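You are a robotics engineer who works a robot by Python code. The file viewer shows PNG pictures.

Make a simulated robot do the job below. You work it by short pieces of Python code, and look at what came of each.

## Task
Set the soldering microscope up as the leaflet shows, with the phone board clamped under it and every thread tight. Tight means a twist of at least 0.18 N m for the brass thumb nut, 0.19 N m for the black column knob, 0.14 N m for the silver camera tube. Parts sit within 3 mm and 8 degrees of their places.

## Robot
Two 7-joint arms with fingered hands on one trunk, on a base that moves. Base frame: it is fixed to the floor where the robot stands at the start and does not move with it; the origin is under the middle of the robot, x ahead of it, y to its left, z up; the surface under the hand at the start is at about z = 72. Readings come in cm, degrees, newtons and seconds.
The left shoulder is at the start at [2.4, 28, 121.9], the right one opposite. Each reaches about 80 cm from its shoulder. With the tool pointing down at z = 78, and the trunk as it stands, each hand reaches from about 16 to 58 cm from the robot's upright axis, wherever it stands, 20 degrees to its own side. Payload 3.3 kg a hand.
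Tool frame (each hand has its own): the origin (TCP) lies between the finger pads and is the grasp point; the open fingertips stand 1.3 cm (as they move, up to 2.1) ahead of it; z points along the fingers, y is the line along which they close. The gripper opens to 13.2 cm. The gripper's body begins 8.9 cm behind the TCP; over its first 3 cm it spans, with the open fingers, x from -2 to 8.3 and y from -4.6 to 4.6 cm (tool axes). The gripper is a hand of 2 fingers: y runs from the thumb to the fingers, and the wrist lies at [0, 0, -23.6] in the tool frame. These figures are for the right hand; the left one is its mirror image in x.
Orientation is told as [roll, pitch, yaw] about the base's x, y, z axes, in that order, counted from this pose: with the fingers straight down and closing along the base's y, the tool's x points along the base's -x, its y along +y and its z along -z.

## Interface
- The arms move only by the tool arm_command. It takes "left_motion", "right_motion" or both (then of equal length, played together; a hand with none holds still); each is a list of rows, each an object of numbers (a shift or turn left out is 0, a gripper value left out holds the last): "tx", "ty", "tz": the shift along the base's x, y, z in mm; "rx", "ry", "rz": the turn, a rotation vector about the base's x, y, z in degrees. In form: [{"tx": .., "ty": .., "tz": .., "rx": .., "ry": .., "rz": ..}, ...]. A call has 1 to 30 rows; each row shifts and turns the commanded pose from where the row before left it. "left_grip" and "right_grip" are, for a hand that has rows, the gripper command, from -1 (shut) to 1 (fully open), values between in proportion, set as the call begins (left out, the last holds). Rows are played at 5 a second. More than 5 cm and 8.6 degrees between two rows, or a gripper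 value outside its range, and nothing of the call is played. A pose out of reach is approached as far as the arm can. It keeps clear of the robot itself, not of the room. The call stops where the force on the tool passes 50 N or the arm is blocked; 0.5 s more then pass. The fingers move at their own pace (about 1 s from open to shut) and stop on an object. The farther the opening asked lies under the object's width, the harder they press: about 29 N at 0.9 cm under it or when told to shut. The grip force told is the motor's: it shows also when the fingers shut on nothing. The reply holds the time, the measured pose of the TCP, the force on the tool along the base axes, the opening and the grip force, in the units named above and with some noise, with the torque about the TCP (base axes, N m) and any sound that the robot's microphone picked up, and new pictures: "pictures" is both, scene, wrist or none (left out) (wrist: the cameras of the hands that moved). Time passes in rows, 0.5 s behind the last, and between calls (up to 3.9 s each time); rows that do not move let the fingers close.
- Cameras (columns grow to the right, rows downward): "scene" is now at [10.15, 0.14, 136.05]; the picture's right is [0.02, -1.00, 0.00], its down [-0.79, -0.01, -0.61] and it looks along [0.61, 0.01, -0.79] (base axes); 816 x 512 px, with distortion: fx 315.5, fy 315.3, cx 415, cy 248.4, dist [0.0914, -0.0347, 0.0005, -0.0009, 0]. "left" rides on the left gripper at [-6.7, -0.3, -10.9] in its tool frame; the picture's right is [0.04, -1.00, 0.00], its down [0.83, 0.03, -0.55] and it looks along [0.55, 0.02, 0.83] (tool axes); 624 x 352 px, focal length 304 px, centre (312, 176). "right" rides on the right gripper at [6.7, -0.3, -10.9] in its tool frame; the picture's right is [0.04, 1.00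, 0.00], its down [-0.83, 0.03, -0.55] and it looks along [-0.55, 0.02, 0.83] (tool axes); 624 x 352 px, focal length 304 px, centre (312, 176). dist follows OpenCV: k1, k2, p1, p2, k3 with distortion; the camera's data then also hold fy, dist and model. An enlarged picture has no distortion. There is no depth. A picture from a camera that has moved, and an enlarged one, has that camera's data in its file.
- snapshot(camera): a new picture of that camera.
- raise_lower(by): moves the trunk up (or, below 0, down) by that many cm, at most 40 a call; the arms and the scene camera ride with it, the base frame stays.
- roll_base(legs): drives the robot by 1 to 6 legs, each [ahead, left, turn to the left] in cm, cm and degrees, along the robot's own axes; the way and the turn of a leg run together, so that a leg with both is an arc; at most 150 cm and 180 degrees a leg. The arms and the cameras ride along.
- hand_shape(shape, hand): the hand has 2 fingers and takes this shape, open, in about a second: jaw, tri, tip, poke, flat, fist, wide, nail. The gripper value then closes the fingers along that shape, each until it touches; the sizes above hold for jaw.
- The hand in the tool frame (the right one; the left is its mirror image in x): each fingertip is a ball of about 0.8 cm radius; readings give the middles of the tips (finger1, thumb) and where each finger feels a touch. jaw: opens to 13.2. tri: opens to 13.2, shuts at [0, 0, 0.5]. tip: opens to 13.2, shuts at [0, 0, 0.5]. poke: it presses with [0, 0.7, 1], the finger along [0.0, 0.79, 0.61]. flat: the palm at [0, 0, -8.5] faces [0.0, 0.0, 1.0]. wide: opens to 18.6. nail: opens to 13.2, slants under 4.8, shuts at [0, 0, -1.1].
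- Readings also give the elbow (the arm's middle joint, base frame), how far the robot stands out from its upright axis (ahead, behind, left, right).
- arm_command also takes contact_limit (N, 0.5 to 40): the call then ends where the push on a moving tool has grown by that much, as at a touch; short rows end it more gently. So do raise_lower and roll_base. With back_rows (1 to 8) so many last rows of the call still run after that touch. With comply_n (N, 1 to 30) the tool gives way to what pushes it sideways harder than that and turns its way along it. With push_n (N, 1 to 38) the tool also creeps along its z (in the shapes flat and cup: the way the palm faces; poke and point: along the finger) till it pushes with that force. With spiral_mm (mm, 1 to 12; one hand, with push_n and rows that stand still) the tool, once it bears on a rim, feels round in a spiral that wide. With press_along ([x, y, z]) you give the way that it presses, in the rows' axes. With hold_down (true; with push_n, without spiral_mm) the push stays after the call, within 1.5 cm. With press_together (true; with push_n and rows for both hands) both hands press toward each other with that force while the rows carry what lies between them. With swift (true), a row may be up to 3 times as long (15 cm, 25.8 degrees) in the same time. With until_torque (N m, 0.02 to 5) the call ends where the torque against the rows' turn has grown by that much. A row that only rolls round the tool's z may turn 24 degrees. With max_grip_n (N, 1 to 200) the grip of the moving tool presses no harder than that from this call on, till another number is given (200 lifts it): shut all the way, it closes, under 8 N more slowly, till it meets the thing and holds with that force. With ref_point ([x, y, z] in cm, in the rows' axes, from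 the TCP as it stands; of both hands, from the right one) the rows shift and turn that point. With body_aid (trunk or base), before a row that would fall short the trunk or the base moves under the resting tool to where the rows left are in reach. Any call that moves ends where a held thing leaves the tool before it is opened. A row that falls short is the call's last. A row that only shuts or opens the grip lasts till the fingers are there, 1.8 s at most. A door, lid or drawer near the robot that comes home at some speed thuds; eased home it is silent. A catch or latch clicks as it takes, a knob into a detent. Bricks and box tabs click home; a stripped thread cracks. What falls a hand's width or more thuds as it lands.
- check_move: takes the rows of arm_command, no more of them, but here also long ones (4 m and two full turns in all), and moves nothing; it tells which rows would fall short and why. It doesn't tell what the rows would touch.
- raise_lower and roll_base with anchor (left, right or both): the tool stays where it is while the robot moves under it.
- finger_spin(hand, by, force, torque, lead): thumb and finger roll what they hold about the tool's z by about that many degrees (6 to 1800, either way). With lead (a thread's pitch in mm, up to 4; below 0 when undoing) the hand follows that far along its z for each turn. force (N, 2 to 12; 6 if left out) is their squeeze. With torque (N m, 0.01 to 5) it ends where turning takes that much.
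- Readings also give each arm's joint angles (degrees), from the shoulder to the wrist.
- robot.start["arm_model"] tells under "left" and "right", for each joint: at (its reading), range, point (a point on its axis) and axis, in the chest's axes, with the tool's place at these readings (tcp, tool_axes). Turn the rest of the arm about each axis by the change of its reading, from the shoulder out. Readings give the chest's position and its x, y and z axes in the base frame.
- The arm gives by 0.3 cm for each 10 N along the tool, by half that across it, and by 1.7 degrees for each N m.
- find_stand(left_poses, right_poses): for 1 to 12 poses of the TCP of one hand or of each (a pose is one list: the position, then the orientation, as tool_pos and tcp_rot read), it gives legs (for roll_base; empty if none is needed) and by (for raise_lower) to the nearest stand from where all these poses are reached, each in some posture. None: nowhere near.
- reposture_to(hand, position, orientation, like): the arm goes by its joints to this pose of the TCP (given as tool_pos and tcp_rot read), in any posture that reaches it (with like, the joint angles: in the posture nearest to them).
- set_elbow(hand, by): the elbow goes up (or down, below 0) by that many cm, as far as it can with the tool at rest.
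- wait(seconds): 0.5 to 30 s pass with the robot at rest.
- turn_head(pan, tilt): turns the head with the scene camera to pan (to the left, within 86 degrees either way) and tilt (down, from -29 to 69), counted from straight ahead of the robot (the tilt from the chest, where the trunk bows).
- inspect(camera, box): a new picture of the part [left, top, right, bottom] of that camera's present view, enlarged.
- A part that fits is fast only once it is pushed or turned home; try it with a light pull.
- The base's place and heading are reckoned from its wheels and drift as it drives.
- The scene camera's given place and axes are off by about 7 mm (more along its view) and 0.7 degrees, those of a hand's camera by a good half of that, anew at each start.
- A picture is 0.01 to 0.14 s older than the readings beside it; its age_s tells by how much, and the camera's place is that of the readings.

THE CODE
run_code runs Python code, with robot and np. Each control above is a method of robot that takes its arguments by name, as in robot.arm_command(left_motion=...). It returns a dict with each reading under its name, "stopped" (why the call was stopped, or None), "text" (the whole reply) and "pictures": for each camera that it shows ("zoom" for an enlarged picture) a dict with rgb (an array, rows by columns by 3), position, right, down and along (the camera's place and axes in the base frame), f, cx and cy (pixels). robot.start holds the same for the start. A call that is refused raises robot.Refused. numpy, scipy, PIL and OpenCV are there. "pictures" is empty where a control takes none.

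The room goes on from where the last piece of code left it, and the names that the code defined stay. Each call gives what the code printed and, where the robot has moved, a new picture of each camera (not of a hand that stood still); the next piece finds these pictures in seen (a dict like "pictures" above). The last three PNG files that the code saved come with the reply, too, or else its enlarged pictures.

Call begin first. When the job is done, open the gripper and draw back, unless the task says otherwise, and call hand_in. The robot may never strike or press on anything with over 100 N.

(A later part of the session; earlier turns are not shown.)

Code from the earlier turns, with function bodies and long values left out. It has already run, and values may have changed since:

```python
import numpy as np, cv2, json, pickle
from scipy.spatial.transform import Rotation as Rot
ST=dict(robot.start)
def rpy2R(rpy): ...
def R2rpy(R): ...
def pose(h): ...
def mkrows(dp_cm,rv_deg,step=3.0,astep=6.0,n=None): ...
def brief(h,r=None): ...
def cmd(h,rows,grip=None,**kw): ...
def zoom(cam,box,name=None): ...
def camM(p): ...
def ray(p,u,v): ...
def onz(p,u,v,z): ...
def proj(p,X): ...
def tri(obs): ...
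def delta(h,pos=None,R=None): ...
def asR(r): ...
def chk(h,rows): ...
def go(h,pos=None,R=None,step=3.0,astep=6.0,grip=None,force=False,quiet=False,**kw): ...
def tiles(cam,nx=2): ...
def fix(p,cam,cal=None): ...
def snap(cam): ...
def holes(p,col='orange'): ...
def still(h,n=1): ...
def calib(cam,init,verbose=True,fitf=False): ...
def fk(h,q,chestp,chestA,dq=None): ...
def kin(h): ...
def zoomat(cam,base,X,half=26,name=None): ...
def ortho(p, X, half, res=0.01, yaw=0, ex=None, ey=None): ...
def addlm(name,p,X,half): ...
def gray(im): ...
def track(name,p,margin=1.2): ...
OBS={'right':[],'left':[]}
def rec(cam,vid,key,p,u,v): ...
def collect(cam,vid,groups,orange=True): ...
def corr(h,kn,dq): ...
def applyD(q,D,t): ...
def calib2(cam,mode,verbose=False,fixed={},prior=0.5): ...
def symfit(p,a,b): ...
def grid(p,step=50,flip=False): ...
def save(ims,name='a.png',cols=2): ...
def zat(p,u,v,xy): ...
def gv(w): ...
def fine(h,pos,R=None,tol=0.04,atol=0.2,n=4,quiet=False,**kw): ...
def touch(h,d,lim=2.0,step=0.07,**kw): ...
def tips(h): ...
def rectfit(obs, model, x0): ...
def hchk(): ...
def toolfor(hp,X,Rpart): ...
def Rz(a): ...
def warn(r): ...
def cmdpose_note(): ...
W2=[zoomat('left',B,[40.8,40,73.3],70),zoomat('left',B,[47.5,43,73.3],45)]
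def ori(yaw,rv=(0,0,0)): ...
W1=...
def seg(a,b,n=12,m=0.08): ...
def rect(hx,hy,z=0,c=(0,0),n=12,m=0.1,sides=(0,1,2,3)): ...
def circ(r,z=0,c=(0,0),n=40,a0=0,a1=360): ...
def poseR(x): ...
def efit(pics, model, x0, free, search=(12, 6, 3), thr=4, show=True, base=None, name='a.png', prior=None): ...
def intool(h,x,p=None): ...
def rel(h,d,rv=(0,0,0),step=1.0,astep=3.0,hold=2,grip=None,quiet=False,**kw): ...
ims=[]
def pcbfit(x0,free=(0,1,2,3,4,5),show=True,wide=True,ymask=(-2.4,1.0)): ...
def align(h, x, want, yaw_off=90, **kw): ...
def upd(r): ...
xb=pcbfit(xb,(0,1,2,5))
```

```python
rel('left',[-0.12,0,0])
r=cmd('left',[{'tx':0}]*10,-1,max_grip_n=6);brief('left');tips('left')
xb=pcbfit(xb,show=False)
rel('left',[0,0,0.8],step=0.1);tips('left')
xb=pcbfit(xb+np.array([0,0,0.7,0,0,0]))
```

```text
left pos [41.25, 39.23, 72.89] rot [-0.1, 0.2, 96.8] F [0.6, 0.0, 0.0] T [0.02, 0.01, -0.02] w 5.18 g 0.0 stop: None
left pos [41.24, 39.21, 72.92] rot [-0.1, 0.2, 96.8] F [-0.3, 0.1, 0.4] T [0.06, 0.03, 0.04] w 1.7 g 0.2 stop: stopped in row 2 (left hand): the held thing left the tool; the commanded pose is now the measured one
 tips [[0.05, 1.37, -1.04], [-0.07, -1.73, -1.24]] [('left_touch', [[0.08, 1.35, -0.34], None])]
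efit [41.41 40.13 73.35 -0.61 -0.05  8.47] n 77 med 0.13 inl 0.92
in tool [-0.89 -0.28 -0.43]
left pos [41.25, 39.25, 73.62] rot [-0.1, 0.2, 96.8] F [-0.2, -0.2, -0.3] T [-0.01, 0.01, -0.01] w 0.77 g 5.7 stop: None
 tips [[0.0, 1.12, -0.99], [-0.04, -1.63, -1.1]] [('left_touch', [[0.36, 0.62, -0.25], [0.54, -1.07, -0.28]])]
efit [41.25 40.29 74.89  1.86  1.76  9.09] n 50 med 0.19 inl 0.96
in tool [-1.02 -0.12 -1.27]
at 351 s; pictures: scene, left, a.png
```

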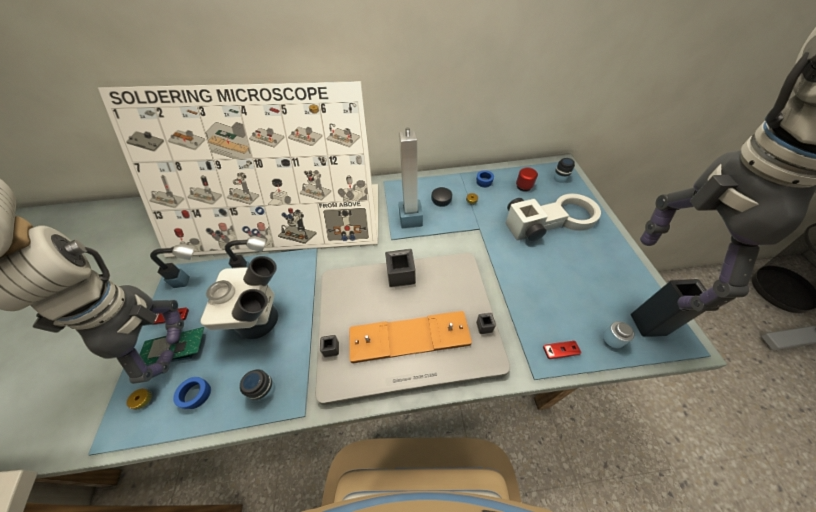

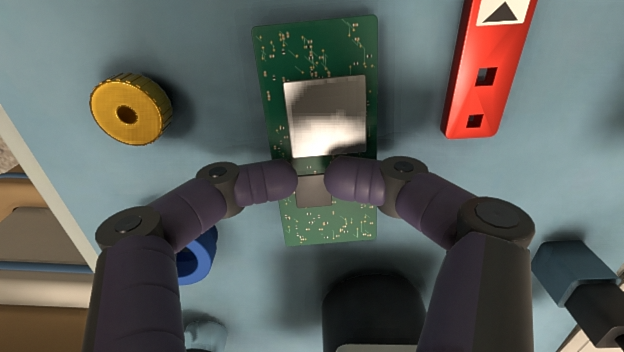

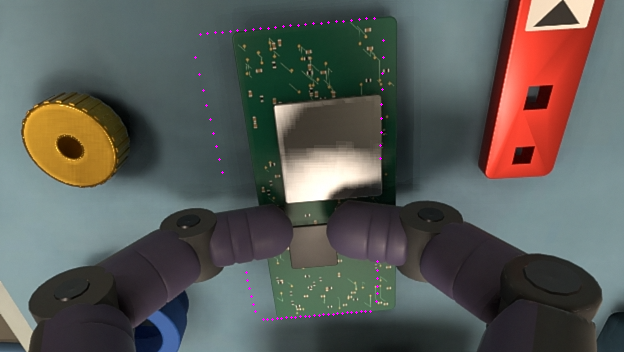

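```python
B=snap('left');a=zoomat('left',B,[41.5,40.8,73.9],135)
x,e=rectfit([(a,232,29),(a,398,16),(a,395,311),(a,273,321)],[(-2.2,4.8,0),(2.2,4.8,0),(2.2,-4.8,0),(-2.2,-4.8,0)],[41.5,40.1,74,0,0,8]);print(x,e)
M=rect(2.2,4.8,n=24,m=0.05);M=M[(M[:,1]<-2.6)|(M[:,1]>0.3)]
xb=efit([a],M,x,range(6),search=(5,3,2),show=False);print(intool('left',xb)[0])
S=snap('scene')
save([efit.ov[0],zoomat('scene',S,[41.5,39.5,74],42)])
# shield and chip in the board's frame, from the earlier top and side views
Rb=Rz(7.2)
for nm,o in{'shield NL':[(W1[0],254,206),(W2[0],284,99)],'shield FL':[(W1[0],426,201),(W2[0],381,97)],'shield NR':[(W1[0],264,264),(W2[0],290,186)],'shield FR':[(W1[0],423,259),(W2[0],381,184)],'chip NL':[(W1[0],266,271),(W2[0],290,210)],'chip FR':[(W1[0],347,292),(W2[0],338,248)]}.items():
    X,e=tri(o);print(nm,Rb.T@(X-[41.27,40.0,73.44]))
```

```text
[41.98 40.31 74.02 -8.9   1.5   8.93] 0.714487682264496
efit [41.92 40.25 74.01 -7.07  1.4   9.57] n 74 med 0.12 inl 0.97
[-0.91 -0.78 -0.39]
shield NL [-1.31  2.84  0.25]
shield FL [1.66 2.83 0.27]
shield NR [-1.33 -0.06  0.33]
shield FR [ 1.67 -0.05  0.34]
chip NL [-1.38 -1.03  0.14]
chip FR [ 0.18 -2.55  0.14]
at 351 s; pictures: a.png
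```

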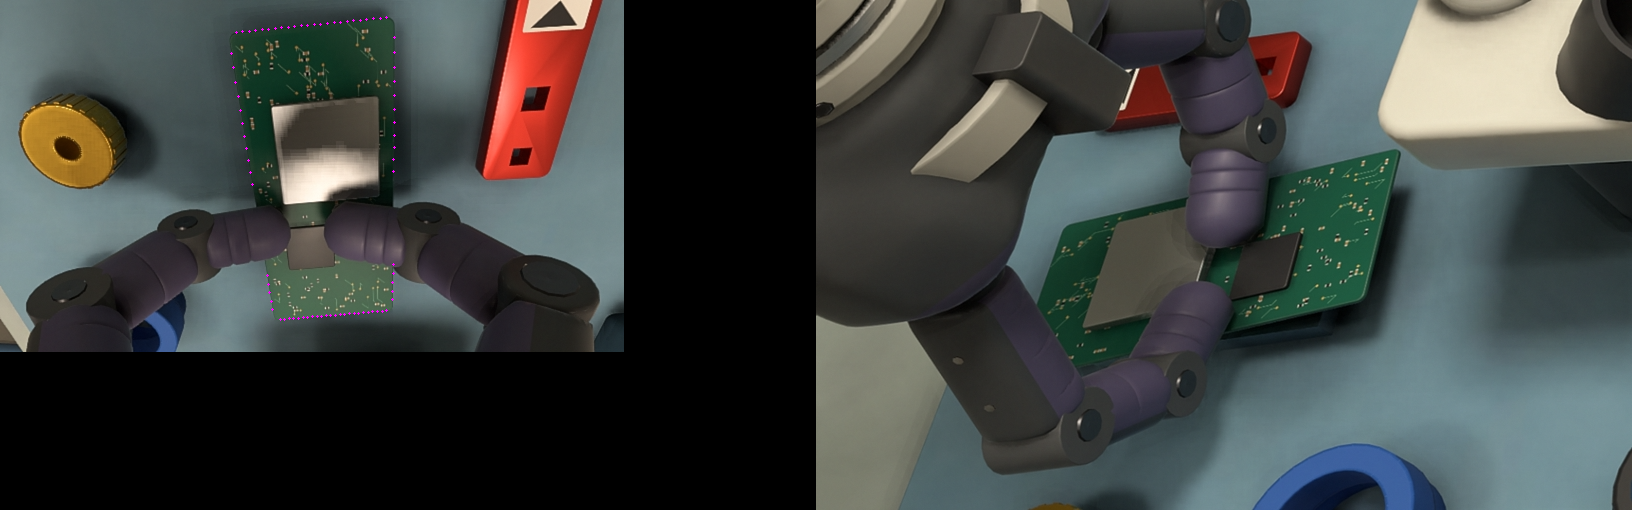

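```python
rel('left',[-0.55,-0.15,0],step=0.1)
rel('left',[0,0,-0.75],step=0.08,contact_limit=1.5)
r=cmd('left',[{'tx':0}]*6,gv(3.9));warn(r);brief('left')
rel('left',[0,0,1.5],step=0.3)
B=snap('left');a=zoomat('left',B,[41.3,40.8,73.45],125)
M=rect(2.2,4.8,n=24,m=0.05)
xb=efit([a],M,[41.35,40.1,73.45,0,0,9],[0,1,5],search=(20,10,4),show=None);xb=efit([a],M,xb,[0,1,2,3,4,5],search=(4,2))
```

```text
left pos [40.65, 39.05, 73.59] rot [-0.1, 0.2, 96.8] F [0.9, -0.8, 0.4] T [0.03, -0.03, 0.0] w 0.77 g 6.0 stop: None
  ! stopped in row 11 (left hand): the force on the tool changed by as much as was asked; the commanded pose now lies on the row's line, as far along as the tool got
left pos [40.75, 39.17, 73.0] rot [-0.1, 0.2, 96.8] F [-0.6, 0.3, 2.0] T [0.03, -0.02, 0.0] w 0.77 g 5.8 stop: stopped in row 11 (left hand): the force on the tool changed by as much as was asked; the commanded pose now lies on the row's line, as far along as the tool got
left pos [40.75, 39.18, 72.95] rot [-0.1, 0.2, 96.8] F [0.2, -0.4, 0.1] T [0.01, 0.01, -0.02] w 3.9 g 0.0 stop: None
left pos [40.65, 39.28, 74.59] rot [-0.1, 0.2, 96.8] F [0.3, 0.2, -0.5] T [-0.02, -0.02, -0.02] w 3.9 g 0.1 stop: None
efit [40.93 40.05 73.6   1.55  0.07  4.6 ] n 74 med 0.11 inl 0.88
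at 360 s; pictures: scene, left, a.png
```

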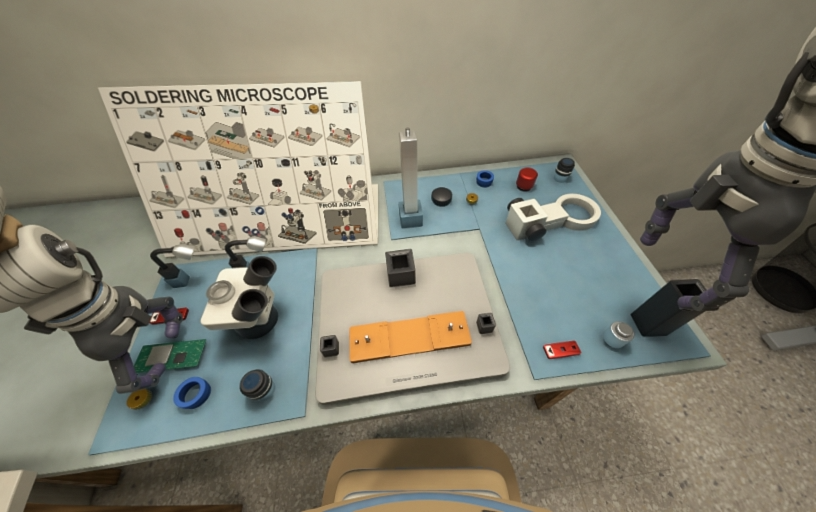

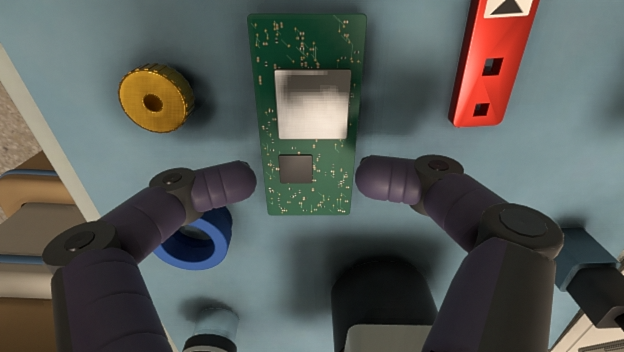

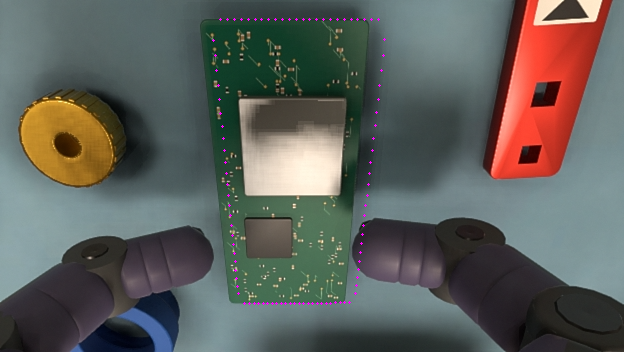

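```python
def pcbinit(a,z):
    im=cv2.GaussianBlur(a['rgb'].astype(np.float32),(0,0),1.5)
    m=((im[...,1]>im[...,0]*1.25)&(im[...,1]>im[...,2]*1.12)).astype(np.uint8)
    m=cv2.morphologyEx(m,cv2.MORPH_CLOSE,np.ones((7,7)));m=cv2.morphologyEx(m,cv2.MORPH_OPEN,np.ones((5,5)))
    cs,_=cv2.findContours(m,cv2.RETR_EXTERNAL,cv2.CHAIN_APPROX_SIMPLE);big=max(cv2.contourArea(c) for c in cs)
    h=cv2.convexHull(np.vstack([c for c in cs if cv2.contourArea(c)>0.15*big]))[:,0]
    P=np.array([onz(a,u,v,z)[:2] for u,v in h],np.float32)
    (cx,cy),(w,hh),ang=cv2.minAreaRect(P)
    if w>hh: ang+=90;w,hh=hh,w
    ang=(ang+90)%180-90
    return np.array([cx,cy,z,0,0,ang]),(w,hh)
def pcbfit(c,free=(0,1,2,3,4,5),show=True,ymask=(-0.5,2.0),half=135):
    B=snap('left')
    a=zoomat('left',B,np.array(c[:3])+np.array([0,0.7,0]),half)
    x,sz=pcbinit(a,c[2]);x[2]=c[2]+ (0)
    M=rect(2.2,4.8,n=24,m=0.05);M=M[(M[:,1]<ymask[0])|(M[:,1]>ymask[1])]
    x=efit([a],M,x,free,search=(7,4,3,2),show=show);print('size',np.round(sz,2),'in tool',intool('left',x)[0]);pcbfit.a=a;return x
xb=pcbfit([40.6,40,73.45],(0,1,2,5),show=False,ymask=(0,0))
cmd('left',[{'tx':0}]*4,gv(3.4))
align('left',xb,[0.7,0.1,0.2],step=0.3,contact_limit=2.5)
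xb=pcbfit(xb,(0,1,2,5));tips('left')
```

```text
efit [40.55 40.01 73.46  0.    0.    4.64] n 95 med 0.13 inl 0.93
size [4.45 9.58] in tool [-0.74  0.01  1.13]
left pos [40.68, 40.67, 73.65] rot [0.1, 0.1, 94.8] F [0.3, 0.1, -0.2] T [-0.04, 0.03, 0.01] w 3.38 g 0.0 stop: None
efit [40.76 40.08 73.38  0.    0.    4.64] n 80 med 0.17 inl 1.0
size [4.41 9.55] in tool [ 0.6  -0.03  0.27]
 tips [[0.01, 2.54, -1.08], [-0.02, -2.48, -1.11]] []
at 363 s; pictures: scene, left, a.png
```

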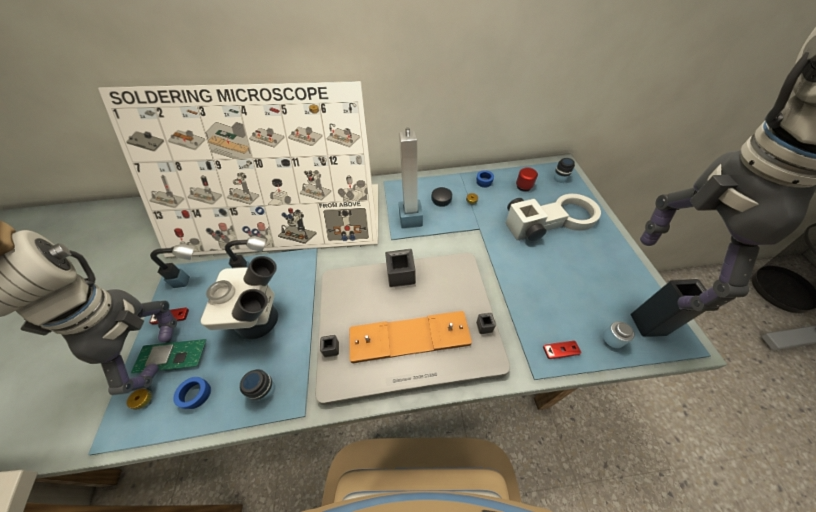

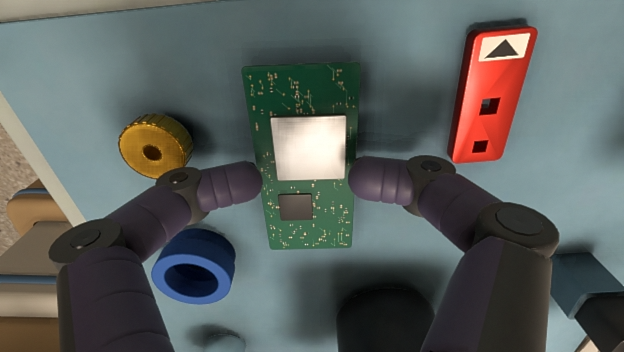

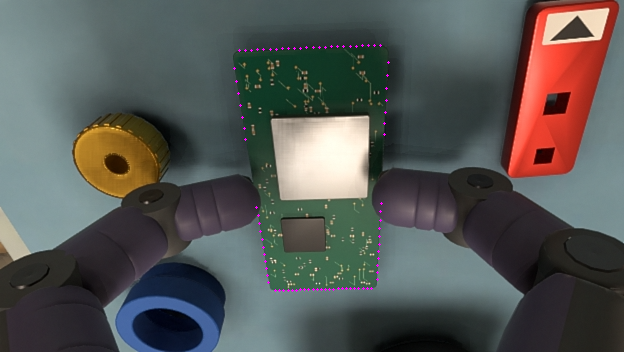

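```python
B=snap('left');P0,Rt=B['tool']
def ontoolx(p,u,v,xt):
    o,d=ray(p,u,v);P0,Rt=p['tool'];o=Rt.T@(o-P0);d=Rt.T@d;return o+d*(xt-o[0])/d[0]
k=zoom('left',[100,100,280,202]);k=fix(k,'left');k['tool']=B['tool']
for xt in(-0.9,-1.1,-1.3): print(xt,ontoolx(B,178,178,xt),ontoolx(B,430,167,xt),ontoolx(B,78,245,xt))
print('nut',Rt.T@(onz(B,151,152,74.08)-P0))
S=snap('scene')
save([k,zoomat('scene',S,[37.5,40.5,74],42)])
```

```text
-0.9 [-0.9   4.53 -2.04] [-0.9  -4.62 -1.88] [-0.9   6.12 -5.27]
-1.1 [-1.1   4.36 -2.35] [-1.1  -4.48 -2.2 ] [-1.1   5.9  -5.47]
-1.3 [-1.3   4.19 -2.66] [-1.3  -4.34 -2.51] [-1.3   5.67 -5.67]
nut [-1.15  6.16 -0.42]
at 363 s; pictures: a.png
```

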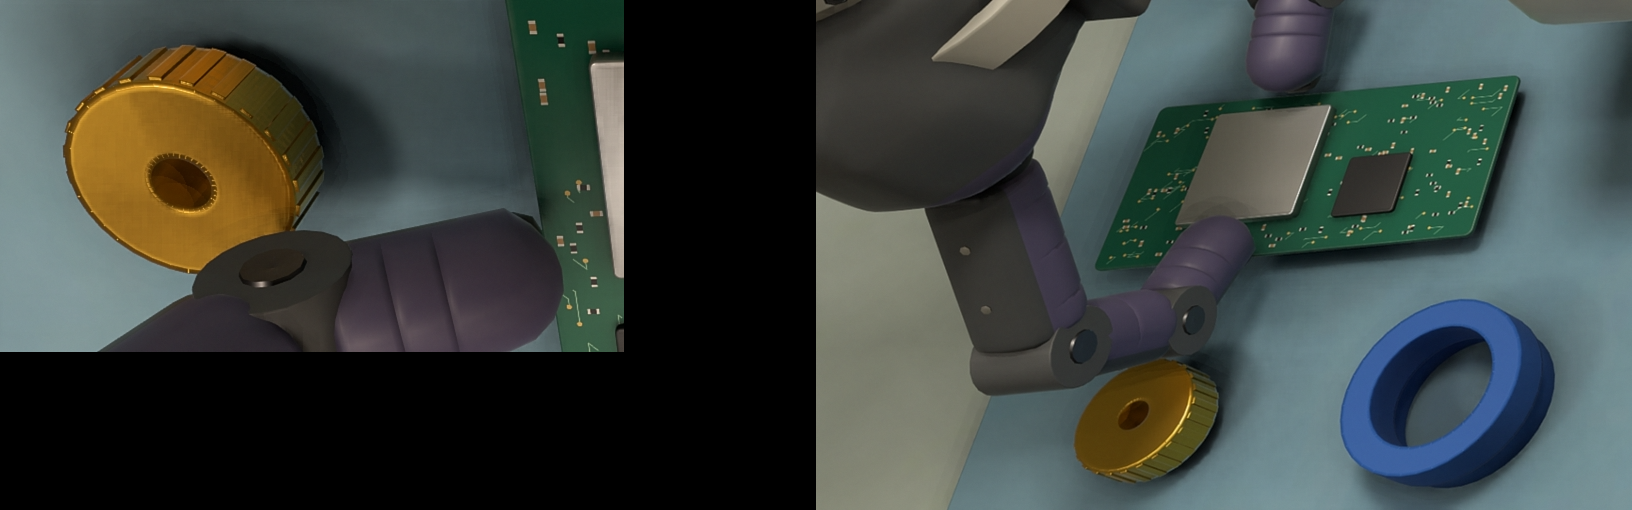

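```python
rel('left',[0.2,0.12,0],step=0.2)
cmd('left',[{'tx':0}]*4,gv(3.05))
r=touch('left',[0,0,-0.85],lim=1.5,step=0.05);tips('left')
xb=pcbfit(xb,show=True)
```

```text
left pos [40.89, 40.75, 73.61] rot [0.1, 0.1, 94.7] F [-0.2, 0.0, 0.6] T [0.01, -0.02, -0.03] w 3.38 g 0.0 stop: None
left pos [40.79, 40.73, 72.96] rot [0.1, 0.1, 94.7] F [-0.1, -0.6, 0.2] T [0.0, 0.03, -0.03] w 3.02 g 0.0 stop: stopped in row 13 (left hand): the force on the tool changed by as much as was asked; the commanded pose now lies on the row's line, as far along as the tool got
 tips [[-0.04, 2.3, -1.09], [0.0, -2.37, -1.1]] [('left_touch', [[-0.21, 1.82, -0.29], None])]
efit [40.72 40.01 73.44 -0.22 -0.6   4.67] n 83 med 0.11 inl 1.0
size [4.47 9.7 ] in tool [ 0.71  0.13 -0.48]
at 368 s; pictures: scene, left, a.png
```

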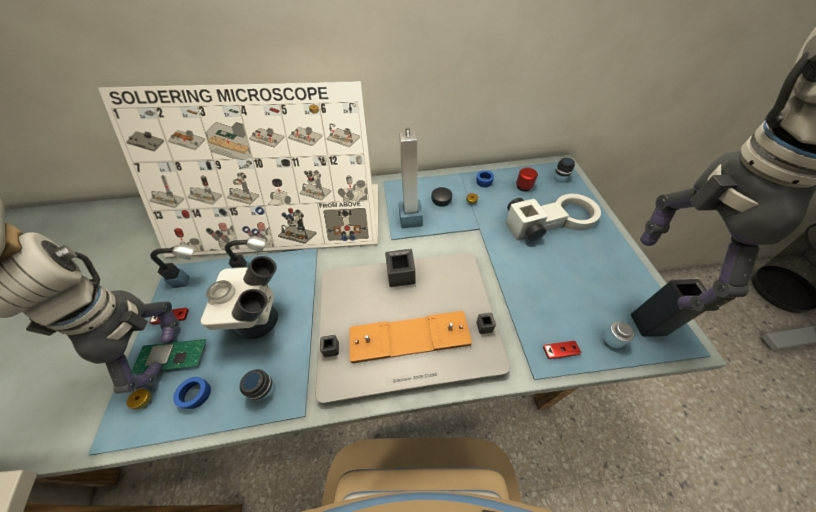

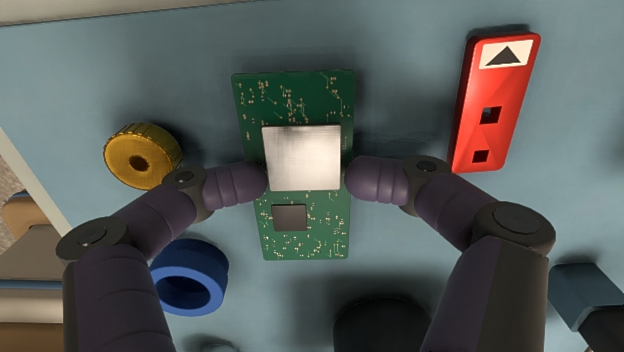

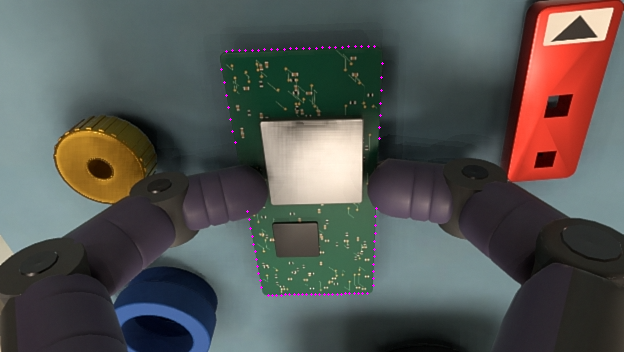

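```python
r=cmd('left',[{'tx':0}]*8,-1,max_grip_n=6,push_n=2);warn(r);brief('left');tips('left')
xb=pcbfit(xb,show=False)
rel('left',[0,0,0.9],step=0.15);tips('left')
xb=pcbfit(xb+np.array([0,0,0.75,0,0,0]))
```

```text
left pos [40.75, 40.72, 72.97] rot [0.2, 0.1, 94.8] F [-0.1, -0.2, 2.7] T [-0.01, 0.03, -0.02] w 2.44 g 5.9 stop: None
 tips [[0.0, 1.97, -1.09], [0.02, -2.12, -1.21]] [('left_touch', [[0.01, 1.51, -0.48], [0.1, -1.49, -0.49]])]
efit [40.8  40.03 73.42 -0.38 -0.17  4.72] n 80 med 0.1 inl 0.99
size [4.43 9.64] in tool [ 0.69  0.01 -0.45]
left pos [40.86, 40.63, 73.71] rot [0.1, 0.1, 94.8] F [0.2, -0.7, -1.0] T [-0.02, 0.02, 0.01] w 2.44 g 5.6 stop: None
 tips [[0.0, 1.97, -1.09], [0.02, -2.12, -1.21]] [('left_touch', [[0.04, 1.53, -0.37], [-0.01, -1.49, -0.4]])]
efit [40.78 40.08 74.11 -0.02 -1.3   4.63] n 80 med 0.13 inl 1.0
size [4.42 9.65] in tool [ 0.54  0.12 -0.4 ]
at 372 s; pictures: scene, left, a.png
```

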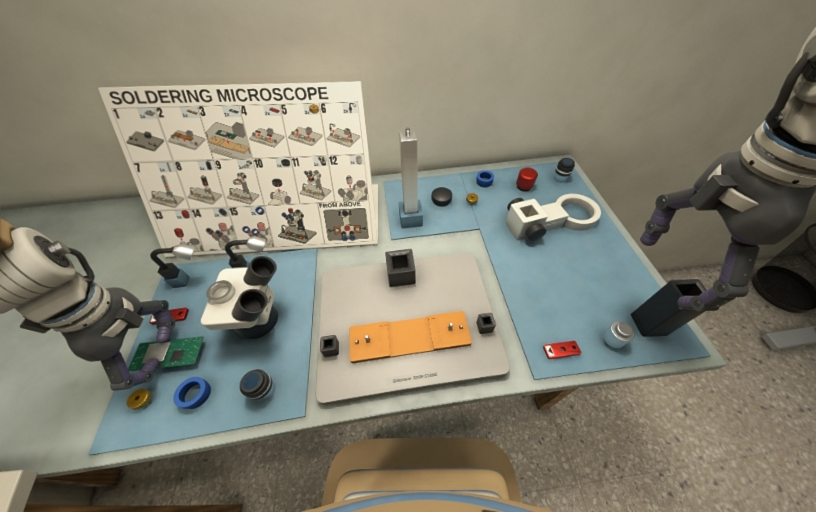

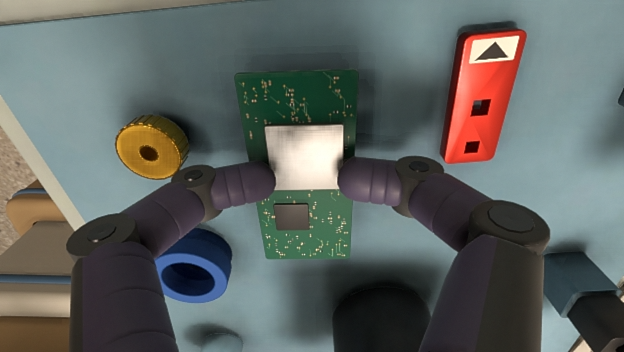

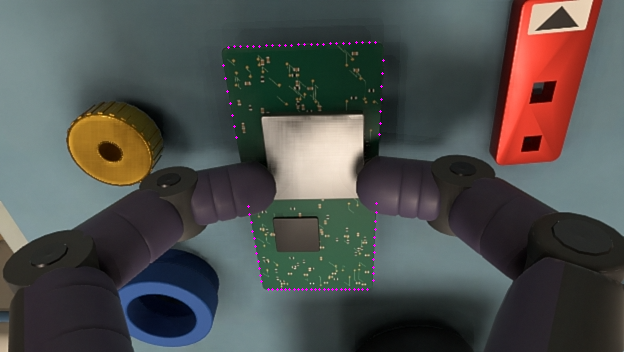

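```python
MOUNT={}
for h in('right','left'):
    ts=[];Rs=[]
    for o in OBS[h]:
        P0,Rt=o['tool'];M=camM(o['raw']);U,_,Vt=np.linalg.svd(M);M=U@Vt
        ts.append(Rt.T@(o['raw']['position']-P0));Rs.append(Rt.T@M.T)
    MOUNT[h]=(np.median(ts,0),Rot.from_matrix(np.array(Rs)).mean().as_matrix());print(h,MOUNT[h][0],np.std(ts,0),MOUNT[h][1].T.round(4).tolist())
_fix=fix
def fix(p,cam,cal=None):
    q=_fix(p,cam,cal)
    if cam in MOUNT:
        M=camM(p);U,_,Vt=np.linalg.svd(M);M=U@Vt
        Rt=M.T@MOUNT[cam][1].T;q['tool']=(np.array(p['position'])-Rt@MOUNT[cam][0],Rt)
    return q
def zoomat(cam,base,X,half=26,name=None):
    W,H=(816,512) if cam=='scene' else (624,352)
    u,v=proj(base,X)[0];hw=half*W/H
    u=min(max(u,hw),W-hw);v=min(max(v,half),H-half)
    return fix(zoom(cam,[round(u-hw),round(v-half),round(u+hw),round(v+half)],name),cam)
def snap(cam): return fix(robot.snapshot(camera=cam)['pictures'][cam],cam)
LAST={}
def intool(h,x,p=None):
    P0,Rt=(p or snap(h))['tool']
    return Rt.T@(x[:3]-P0),Rt.T@poseR(x)
def toolnow(h): return snap(h)['tool']
S=snap('scene');S0=robot.start['pictures']['scene']
for nm,a_,b_ in[('near tube',(297,273),(254,303)),('far tube',(303,247),(263,268)),('port',(272,265),(220,291)),('NL corner',(260,288),(202,321)),('eyeL',(298,332),(255,382))]:
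    print(nm,tri([(S0,*a_),(S,*b_)]))
xb=pcbfit(xb,show=False)
for d in([0.6,0,0],[-0.6,0,0]): rel('left',d,quiet=True)
xb=pcbfit(xb,show=False)
```

```text
right [  6.83  -0.21 -10.78] [0.17 0.17 0.06] [[0.041, 0.9992, -0.0005], [-0.8329, 0.0339, -0.5524], [-0.5519, 0.0231, 0.8336]]
left [ -6.69  -0.26 -10.89] [0.07 0.13 0.09] [[0.0408, -0.9992, 0.0002], [0.8325, 0.0339, -0.5529], [0.5525, 0.0227, 0.8332]]
near tube (array([43.06, 23.01, 85.06]), [0.16970086630110806, 0.169700866301106])
far tube (array([47.84, 22.5 , 86.91]), [0.19853927988494605, 0.1985392798849504])
port (array([45.07, 28.38, 84.88]), [0.04713232844581584, 0.04713232844583513])
NL corner (array([41.26, 30.26, 82.86]), [0.08591950998700759, 0.08591950998702394])
eyeL (array([34.12, 22.41, 78.74]), [0.10742839590417573, 0.1074283959041659])
efit [40.78 40.08 74.12 -0.05 -1.49  4.63] n 80 med 0.12 inl 1.0
size [4.43 9.72] in tool [ 0.77  0.21 -0.47]
efit [40.75 39.95 74.27 -0.   -1.54  4.69] n 80 med 0.14 inl 1.0
size [4.5  9.83] in tool [ 0.77  0.21 -0.47]
at 374 s; pictures: scene, 762_zoom.png, 767_zoom.png
```

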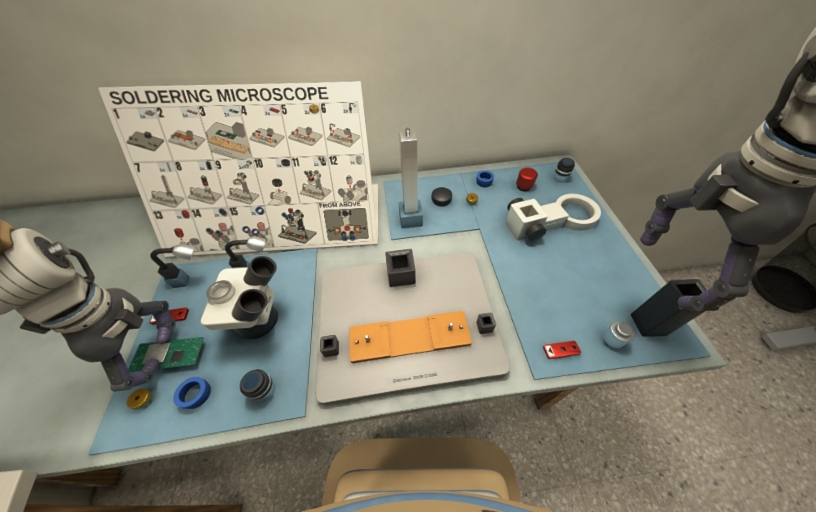

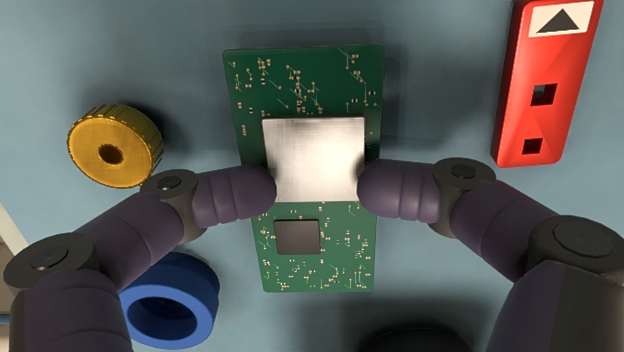

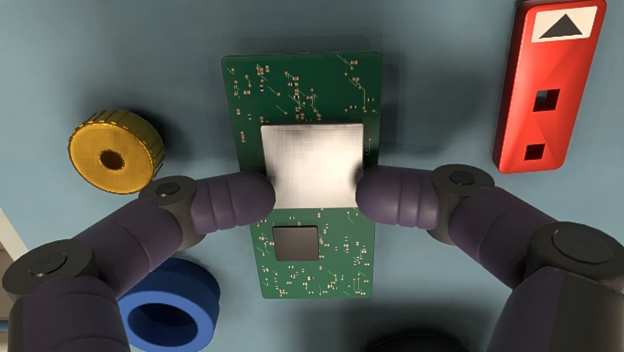

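```python
MOUNT['right']=(np.array([6.7,-0.27,-10.88]),MOUNT['right'][1]);MOUNT['left']=(np.array([-6.7,-0.27,-10.88]),MOUNT['left'][1])
HP=intool('left',xb)
for wp in([40.8,41,80],[38.5,40,90],[37,25,90],[38,12,89],[42,4,84]):
    r=go('left',wp,ori(97.7),step=1.5)
    if r['stopped']: break
else:
    pT,RT=toolfor(HP,[42.2,1.8,79.0],Rz(7.7));print(pT,R2rpy(RT))
    go('left',pT,RT,step=1.2);still('left',2)
xb=pcbfit([42.2,1.8,79.0])
```

```text
left pos [40.9, 41.12, 80.11] rot [-0.1, -0.1, 97.7] F [0.1, 0.3, -0.2] T [-0.04, -0.01, 0.0] w 2.44 g 6.2 stop: None
left pos [38.56, 40.01, 89.81] rot [-0.3, 0.0, 97.6] F [-0.3, 0.1, 0.3] T [0.04, 0.01, -0.03] w 2.39 g 6.0 stop: None
left pos [37.09, 24.85, 90.36] rot [0.4, 0.0, 97.6] F [-0.5, 0.6, -1.1] T [-0.02, -0.01, 0.0] w 2.39 g 6.2 stop: None
left pos [38.07, 12.35, 89.05] rot [0.0, -0.1, 97.6] F [0.1, -0.4, 0.2] T [0.0, -0.04, 0.01] w 2.35 g 6.0 stop: None
left pos [41.78, 3.8, 83.92] rot [0.1, -0.1, 97.6] F [0.1, 0.6, 0.9] T [0.06, -0.03, 0.01] w 2.35 g 5.9 stop: None
[42.29  2.58 78.53] [ 1.63  0.1  97.78]
left pos [42.29, 2.61, 78.32] rot [1.3, 0.4, 98.0] F [0.2, -0.4, -0.1] T [0.0, -0.01, -0.01] w 2.35 g 5.9 stop: None
efit [42.2   1.95 78.63  0.01  0.16  7.74] n 82 med 0.26 inl 1.0
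size [4.19 9.21] in tool [ 0.76  0.22 -0.39]
at 387 s; pictures: scene, left, a.png
```

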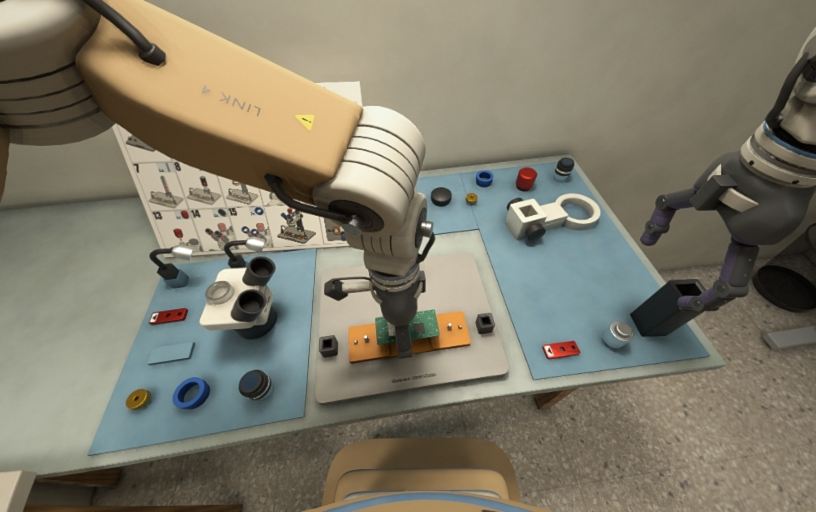

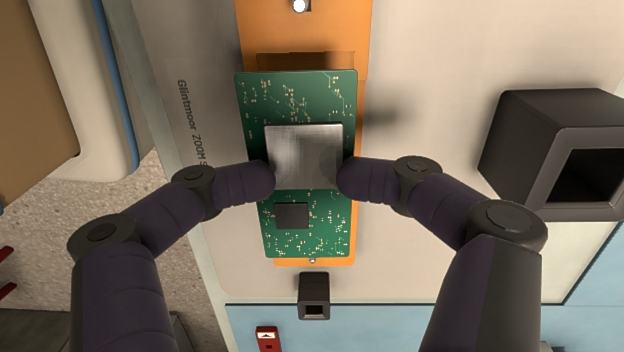

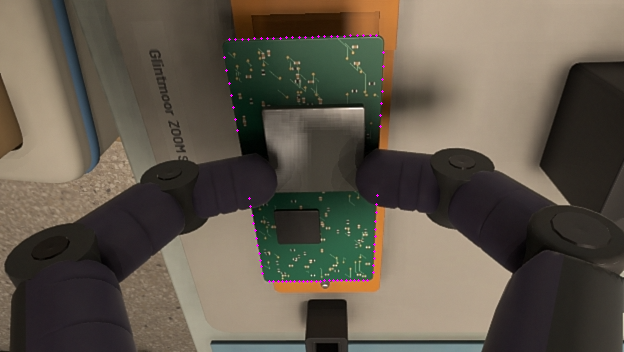

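```python
def holderfit(x0,show=True,free=(0,1,2,5)):
    B=snap('left')
    a=zoomat('left',B,[41.6,6.3,75],62);b=zoomat('left',B,[43.0,-5.5,75],50)
    Ma=np.vstack([seg([2.9,3.7,0],[2.9,7.2,0],14),seg([-2.9,3.7,0],[-2.9,7.2,0],14),seg([-2.25,4.85,0],[2.25,4.85,0],20)])
    Mb=np.vstack([seg([2.9,-6.5,0],[2.9,-9.4,0],14),seg([-2.9,-6.5,0],[-2.9,-9.4,0],14),seg([-2.3,-10,0],[2.3,-10,0],20)])
    x=efit([a,b],lambda x,k:[Ma,Mb][k],x0,free,search=(12,6,3,2),show=False)
    return x,efit.ov
rel('left',[0,-0.1,-2.3],step=0.8)
xb=pcbfit([42.2,1.85,76.35],show=False);ov=efit.ov
xh,ov2=holderfit([42.2,1.8,75.05,0,0,7.7]);print('board-holder',Rz(xh[5]).T@(xb[:3]-xh[:3]),xb[5]-xh[5])
save(ov+ov2)
```

```text
left pos [42.38, 2.51, 76.03] rot [1.5, 0.3, 97.9] F [0.0, -0.2, -0.2] T [0.02, 0.06, -0.01] w 2.37 g 6.2 stop: None
efit [42.34  1.74 76.46  0.22  2.37  7.74] n 82 med 0.17 inl 1.0
size [4.39 9.61] in tool [ 0.78  0.18 -0.4 ]
efit [42.41  1.75 75.16  0.    0.    7.58] n 58 med 0.14 inl 1.0
board-holder [-0.07  0.01  1.3 ] 0.1610015657342032
at 388 s; pictures: scene, left, a.png
```

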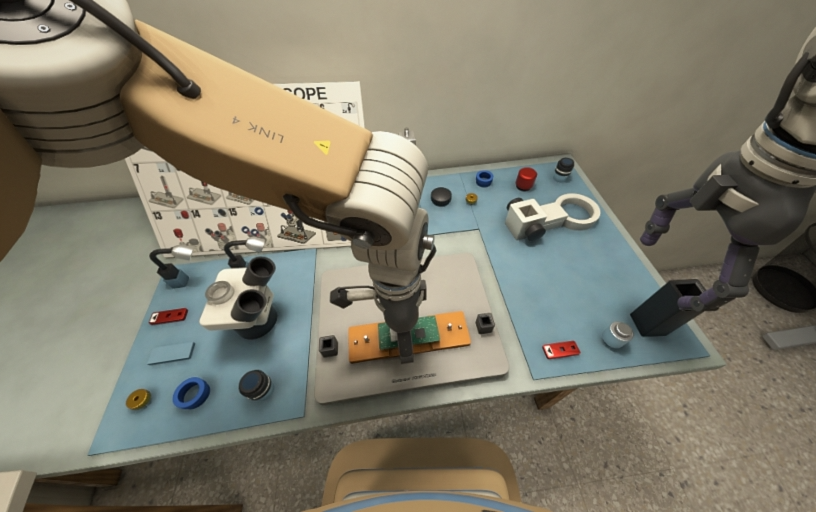

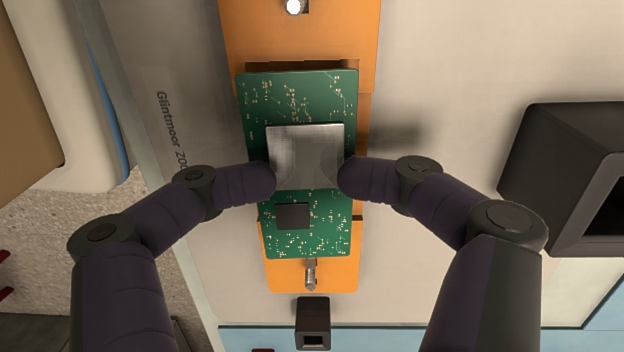

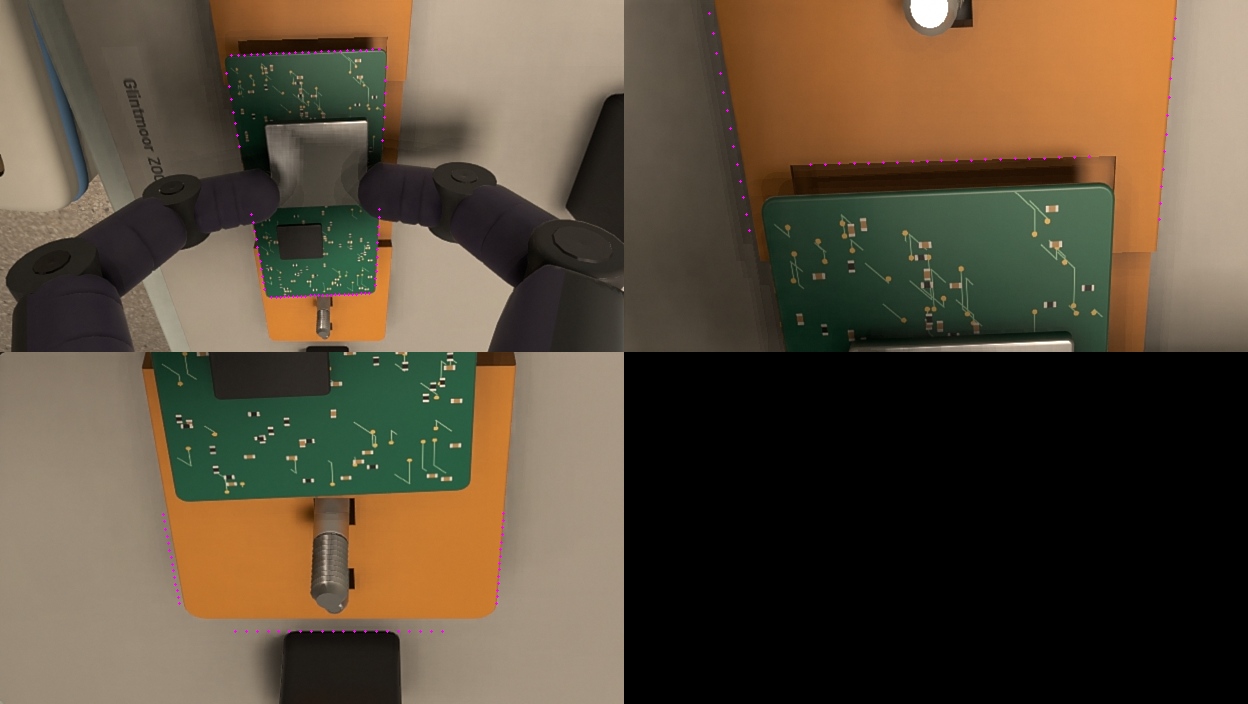

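```python
def chroma(p,gain=300):
    im=p['rgb'].astype(np.float32);q=dict(p)
    q['rgb']=np.clip(gain*im/(im.sum(2,keepdims=True)+15),0,255).astype(np.uint8);return q
def holderfit(x0,free=(0,1,2,5)):
    B=snap('left')
    a=zoomat('left',B,[41.6,6.3,75],62);b=zoomat('left',B,[43.0,-5.5,75],50)
    Ma=np.vstack([seg([2.9,4.9,0],[2.9,7.2,0],14),seg([-2.9,4.9,0],[-2.9,7.2,0],14)]);Mp=seg([-2.25,4.85,0],[2.25,4.85,0],20)
    Mb=np.vstack([seg([2.9,-6.5,0],[2.9,-9.2,0],14),seg([-2.9,-6.5,0],[-2.9,-9.2,0],14)])
    x=efit([chroma(a),chroma(b),a],lambda x,k:[Ma,Mb,Mp][k],x0,free,search=(16,6,3,2),show=False)
    holderfit.a=a
    return x,efit.ov
xh,ov2=holderfit([42.3,1.8,75.05,0,0,7.7]);print('board-holder',Rz(xh[5]).T@(xb[:3]-xh[:3]),xb[5]-xh[5])
a=holderfit.a
print([Rz(xh[5]).T@(onz(a,u,v,xh[2])-xh[:3]) for u,v in[(791-624,165),(1116-624,156)]])
save(ov2)
```

```text
efit [42.44  1.71 74.99  0.    0.    7.59] n 71 med 0.12 inl 1.0
board-holder [-0.1   0.05  1.47] 0.15816266881078356
[array([-2.23,  4.85,  0.  ]), array([2.25, 4.84, 0.  ])]
at 388 s; pictures: a.png
```

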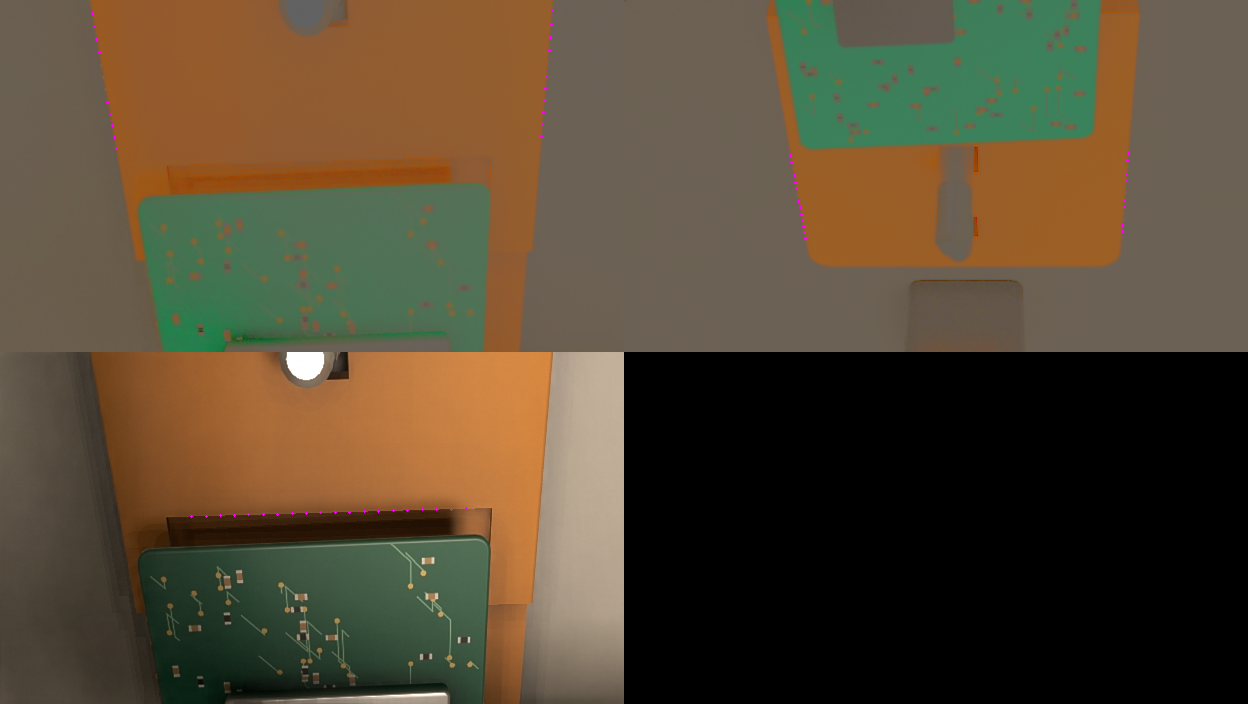

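```python
def pcbrel():
    global xb,xh
    P0,Rt=toolnow('left');c=P0+Rt@np.array([0.77,0.2,-0.4])
    xb=pcbfit(c,show=None);ov=efit.ov
    xh,ov2=holderfit(xh);d=Rz(xh[5]).T@(xb[:3]-xh[:3]);print('board-holder',d,round(xb[5]-xh[5],2),'tilt',xb[3:5])
    save([ov[0],holderfit.a]);return d
rel('left',[0.1,-0.04,-1.1],step=0.3,contact_limit=1.5)
d=pcbrel()
```

```text
left pos [42.33, 2.4, 74.97] rot [1.5, 0.3, 97.9] F [0.3, -0.1, -0.1] T [0.01, 0.01, 0.02] w 2.31 g 6.0 stop: None
size [4.37 9.47] in tool [ 0.79  0.2  -0.4 ]
efit [42.44  1.72 75.02  0.    0.    7.53] n 69 med 0.24 inl 1.0
board-holder [-0.1  -0.03  0.34] 0.25 tilt [0.29 1.5 ]
at 389 s; pictures: scene, left, a.png
```

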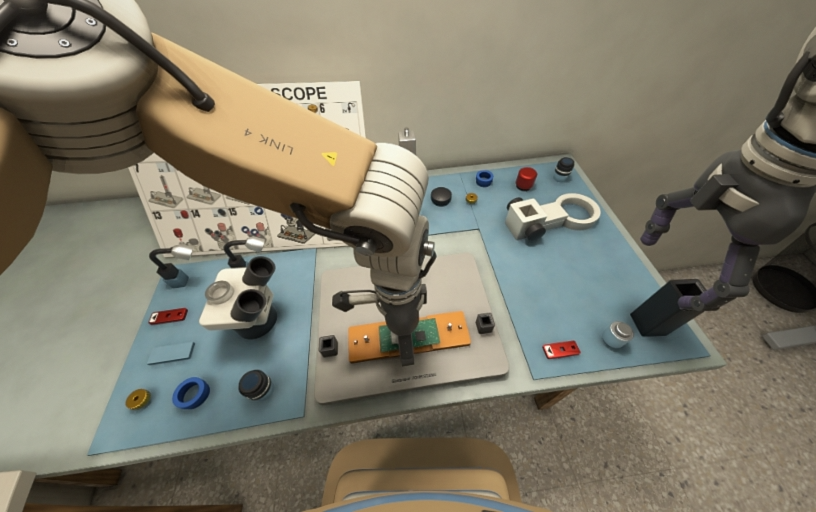

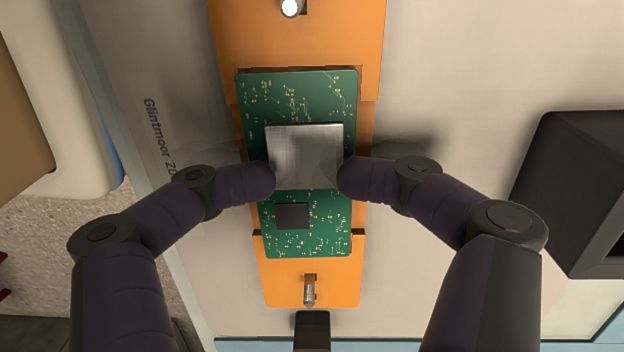

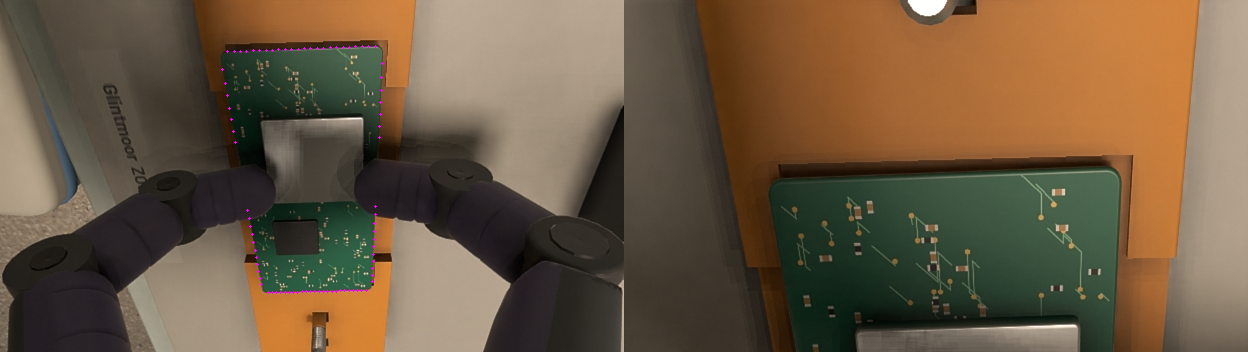

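```python
rel('left',[0.1,0.03,-0.08],rv=[0,0,-0.2]);d=pcbrel()
if abs(d[0])>0.05 or abs(d[1])>0.05:
    rel('left',list(Rz(7.6)@np.array([-d[0],-d[1],0])));d=pcbrel()
r=touch('left',[0,0,-0.5],lim=1.5,step=0.04);d=pcbrel()
```

```text
left pos [42.48, 2.55, 74.69] rot [1.5, 0.3, 98.0] F [-0.6, -0.6, 0.3] T [0.01, 0.0, 0.0] w 2.31 g 5.7 stop: None
size [4.38 9.46] in tool [ 0.73  0.2  -0.43]
efit [42.32  1.6  75.07  0.    0.    7.59] n 71 med 0.19 inl 0.97
board-holder [0.01 0.18 0.23] 0.11 tilt [0.09 1.38]
left pos [42.59, 2.48, 74.78] rot [1.4, 0.3, 98.0] F [-0.3, -0.1, -0.2] T [-0.02, -0.01, 0.01] w 2.35 g 6.1 stop: None
size [4.4  9.58] in tool [ 0.8   0.22 -0.42]
efit [42.42  1.67 74.99  0.    0.    7.59] n 69 med 0.13 inl 1.0
board-holder [-0.   -0.13  0.22] 0.13 tilt [-0.66 -0.08]
left pos [42.52, 2.38, 74.6] rot [1.5, 0.3, 97.9] F [0.5, -0.4, 1.2] T [0.02, -0.02, 0.01] w 2.35 g 6.0 stop: stopped in row 8 (left hand): the force on the tool changed by as much as was asked; the commanded pose now lies on the row's line, as far along as the tool got
size [4.39 9.57] in tool [ 0.75  0.21 -0.44]
efit [42.41  1.59 74.85  0.    0.    7.5 ] n 69 med 0.06 inl 1.0
board-holder [-0.02  0.06  0.07] 0.21 tilt [-0.94  0.2 ]
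at 393 s; pictures: scene, left, a.png
```

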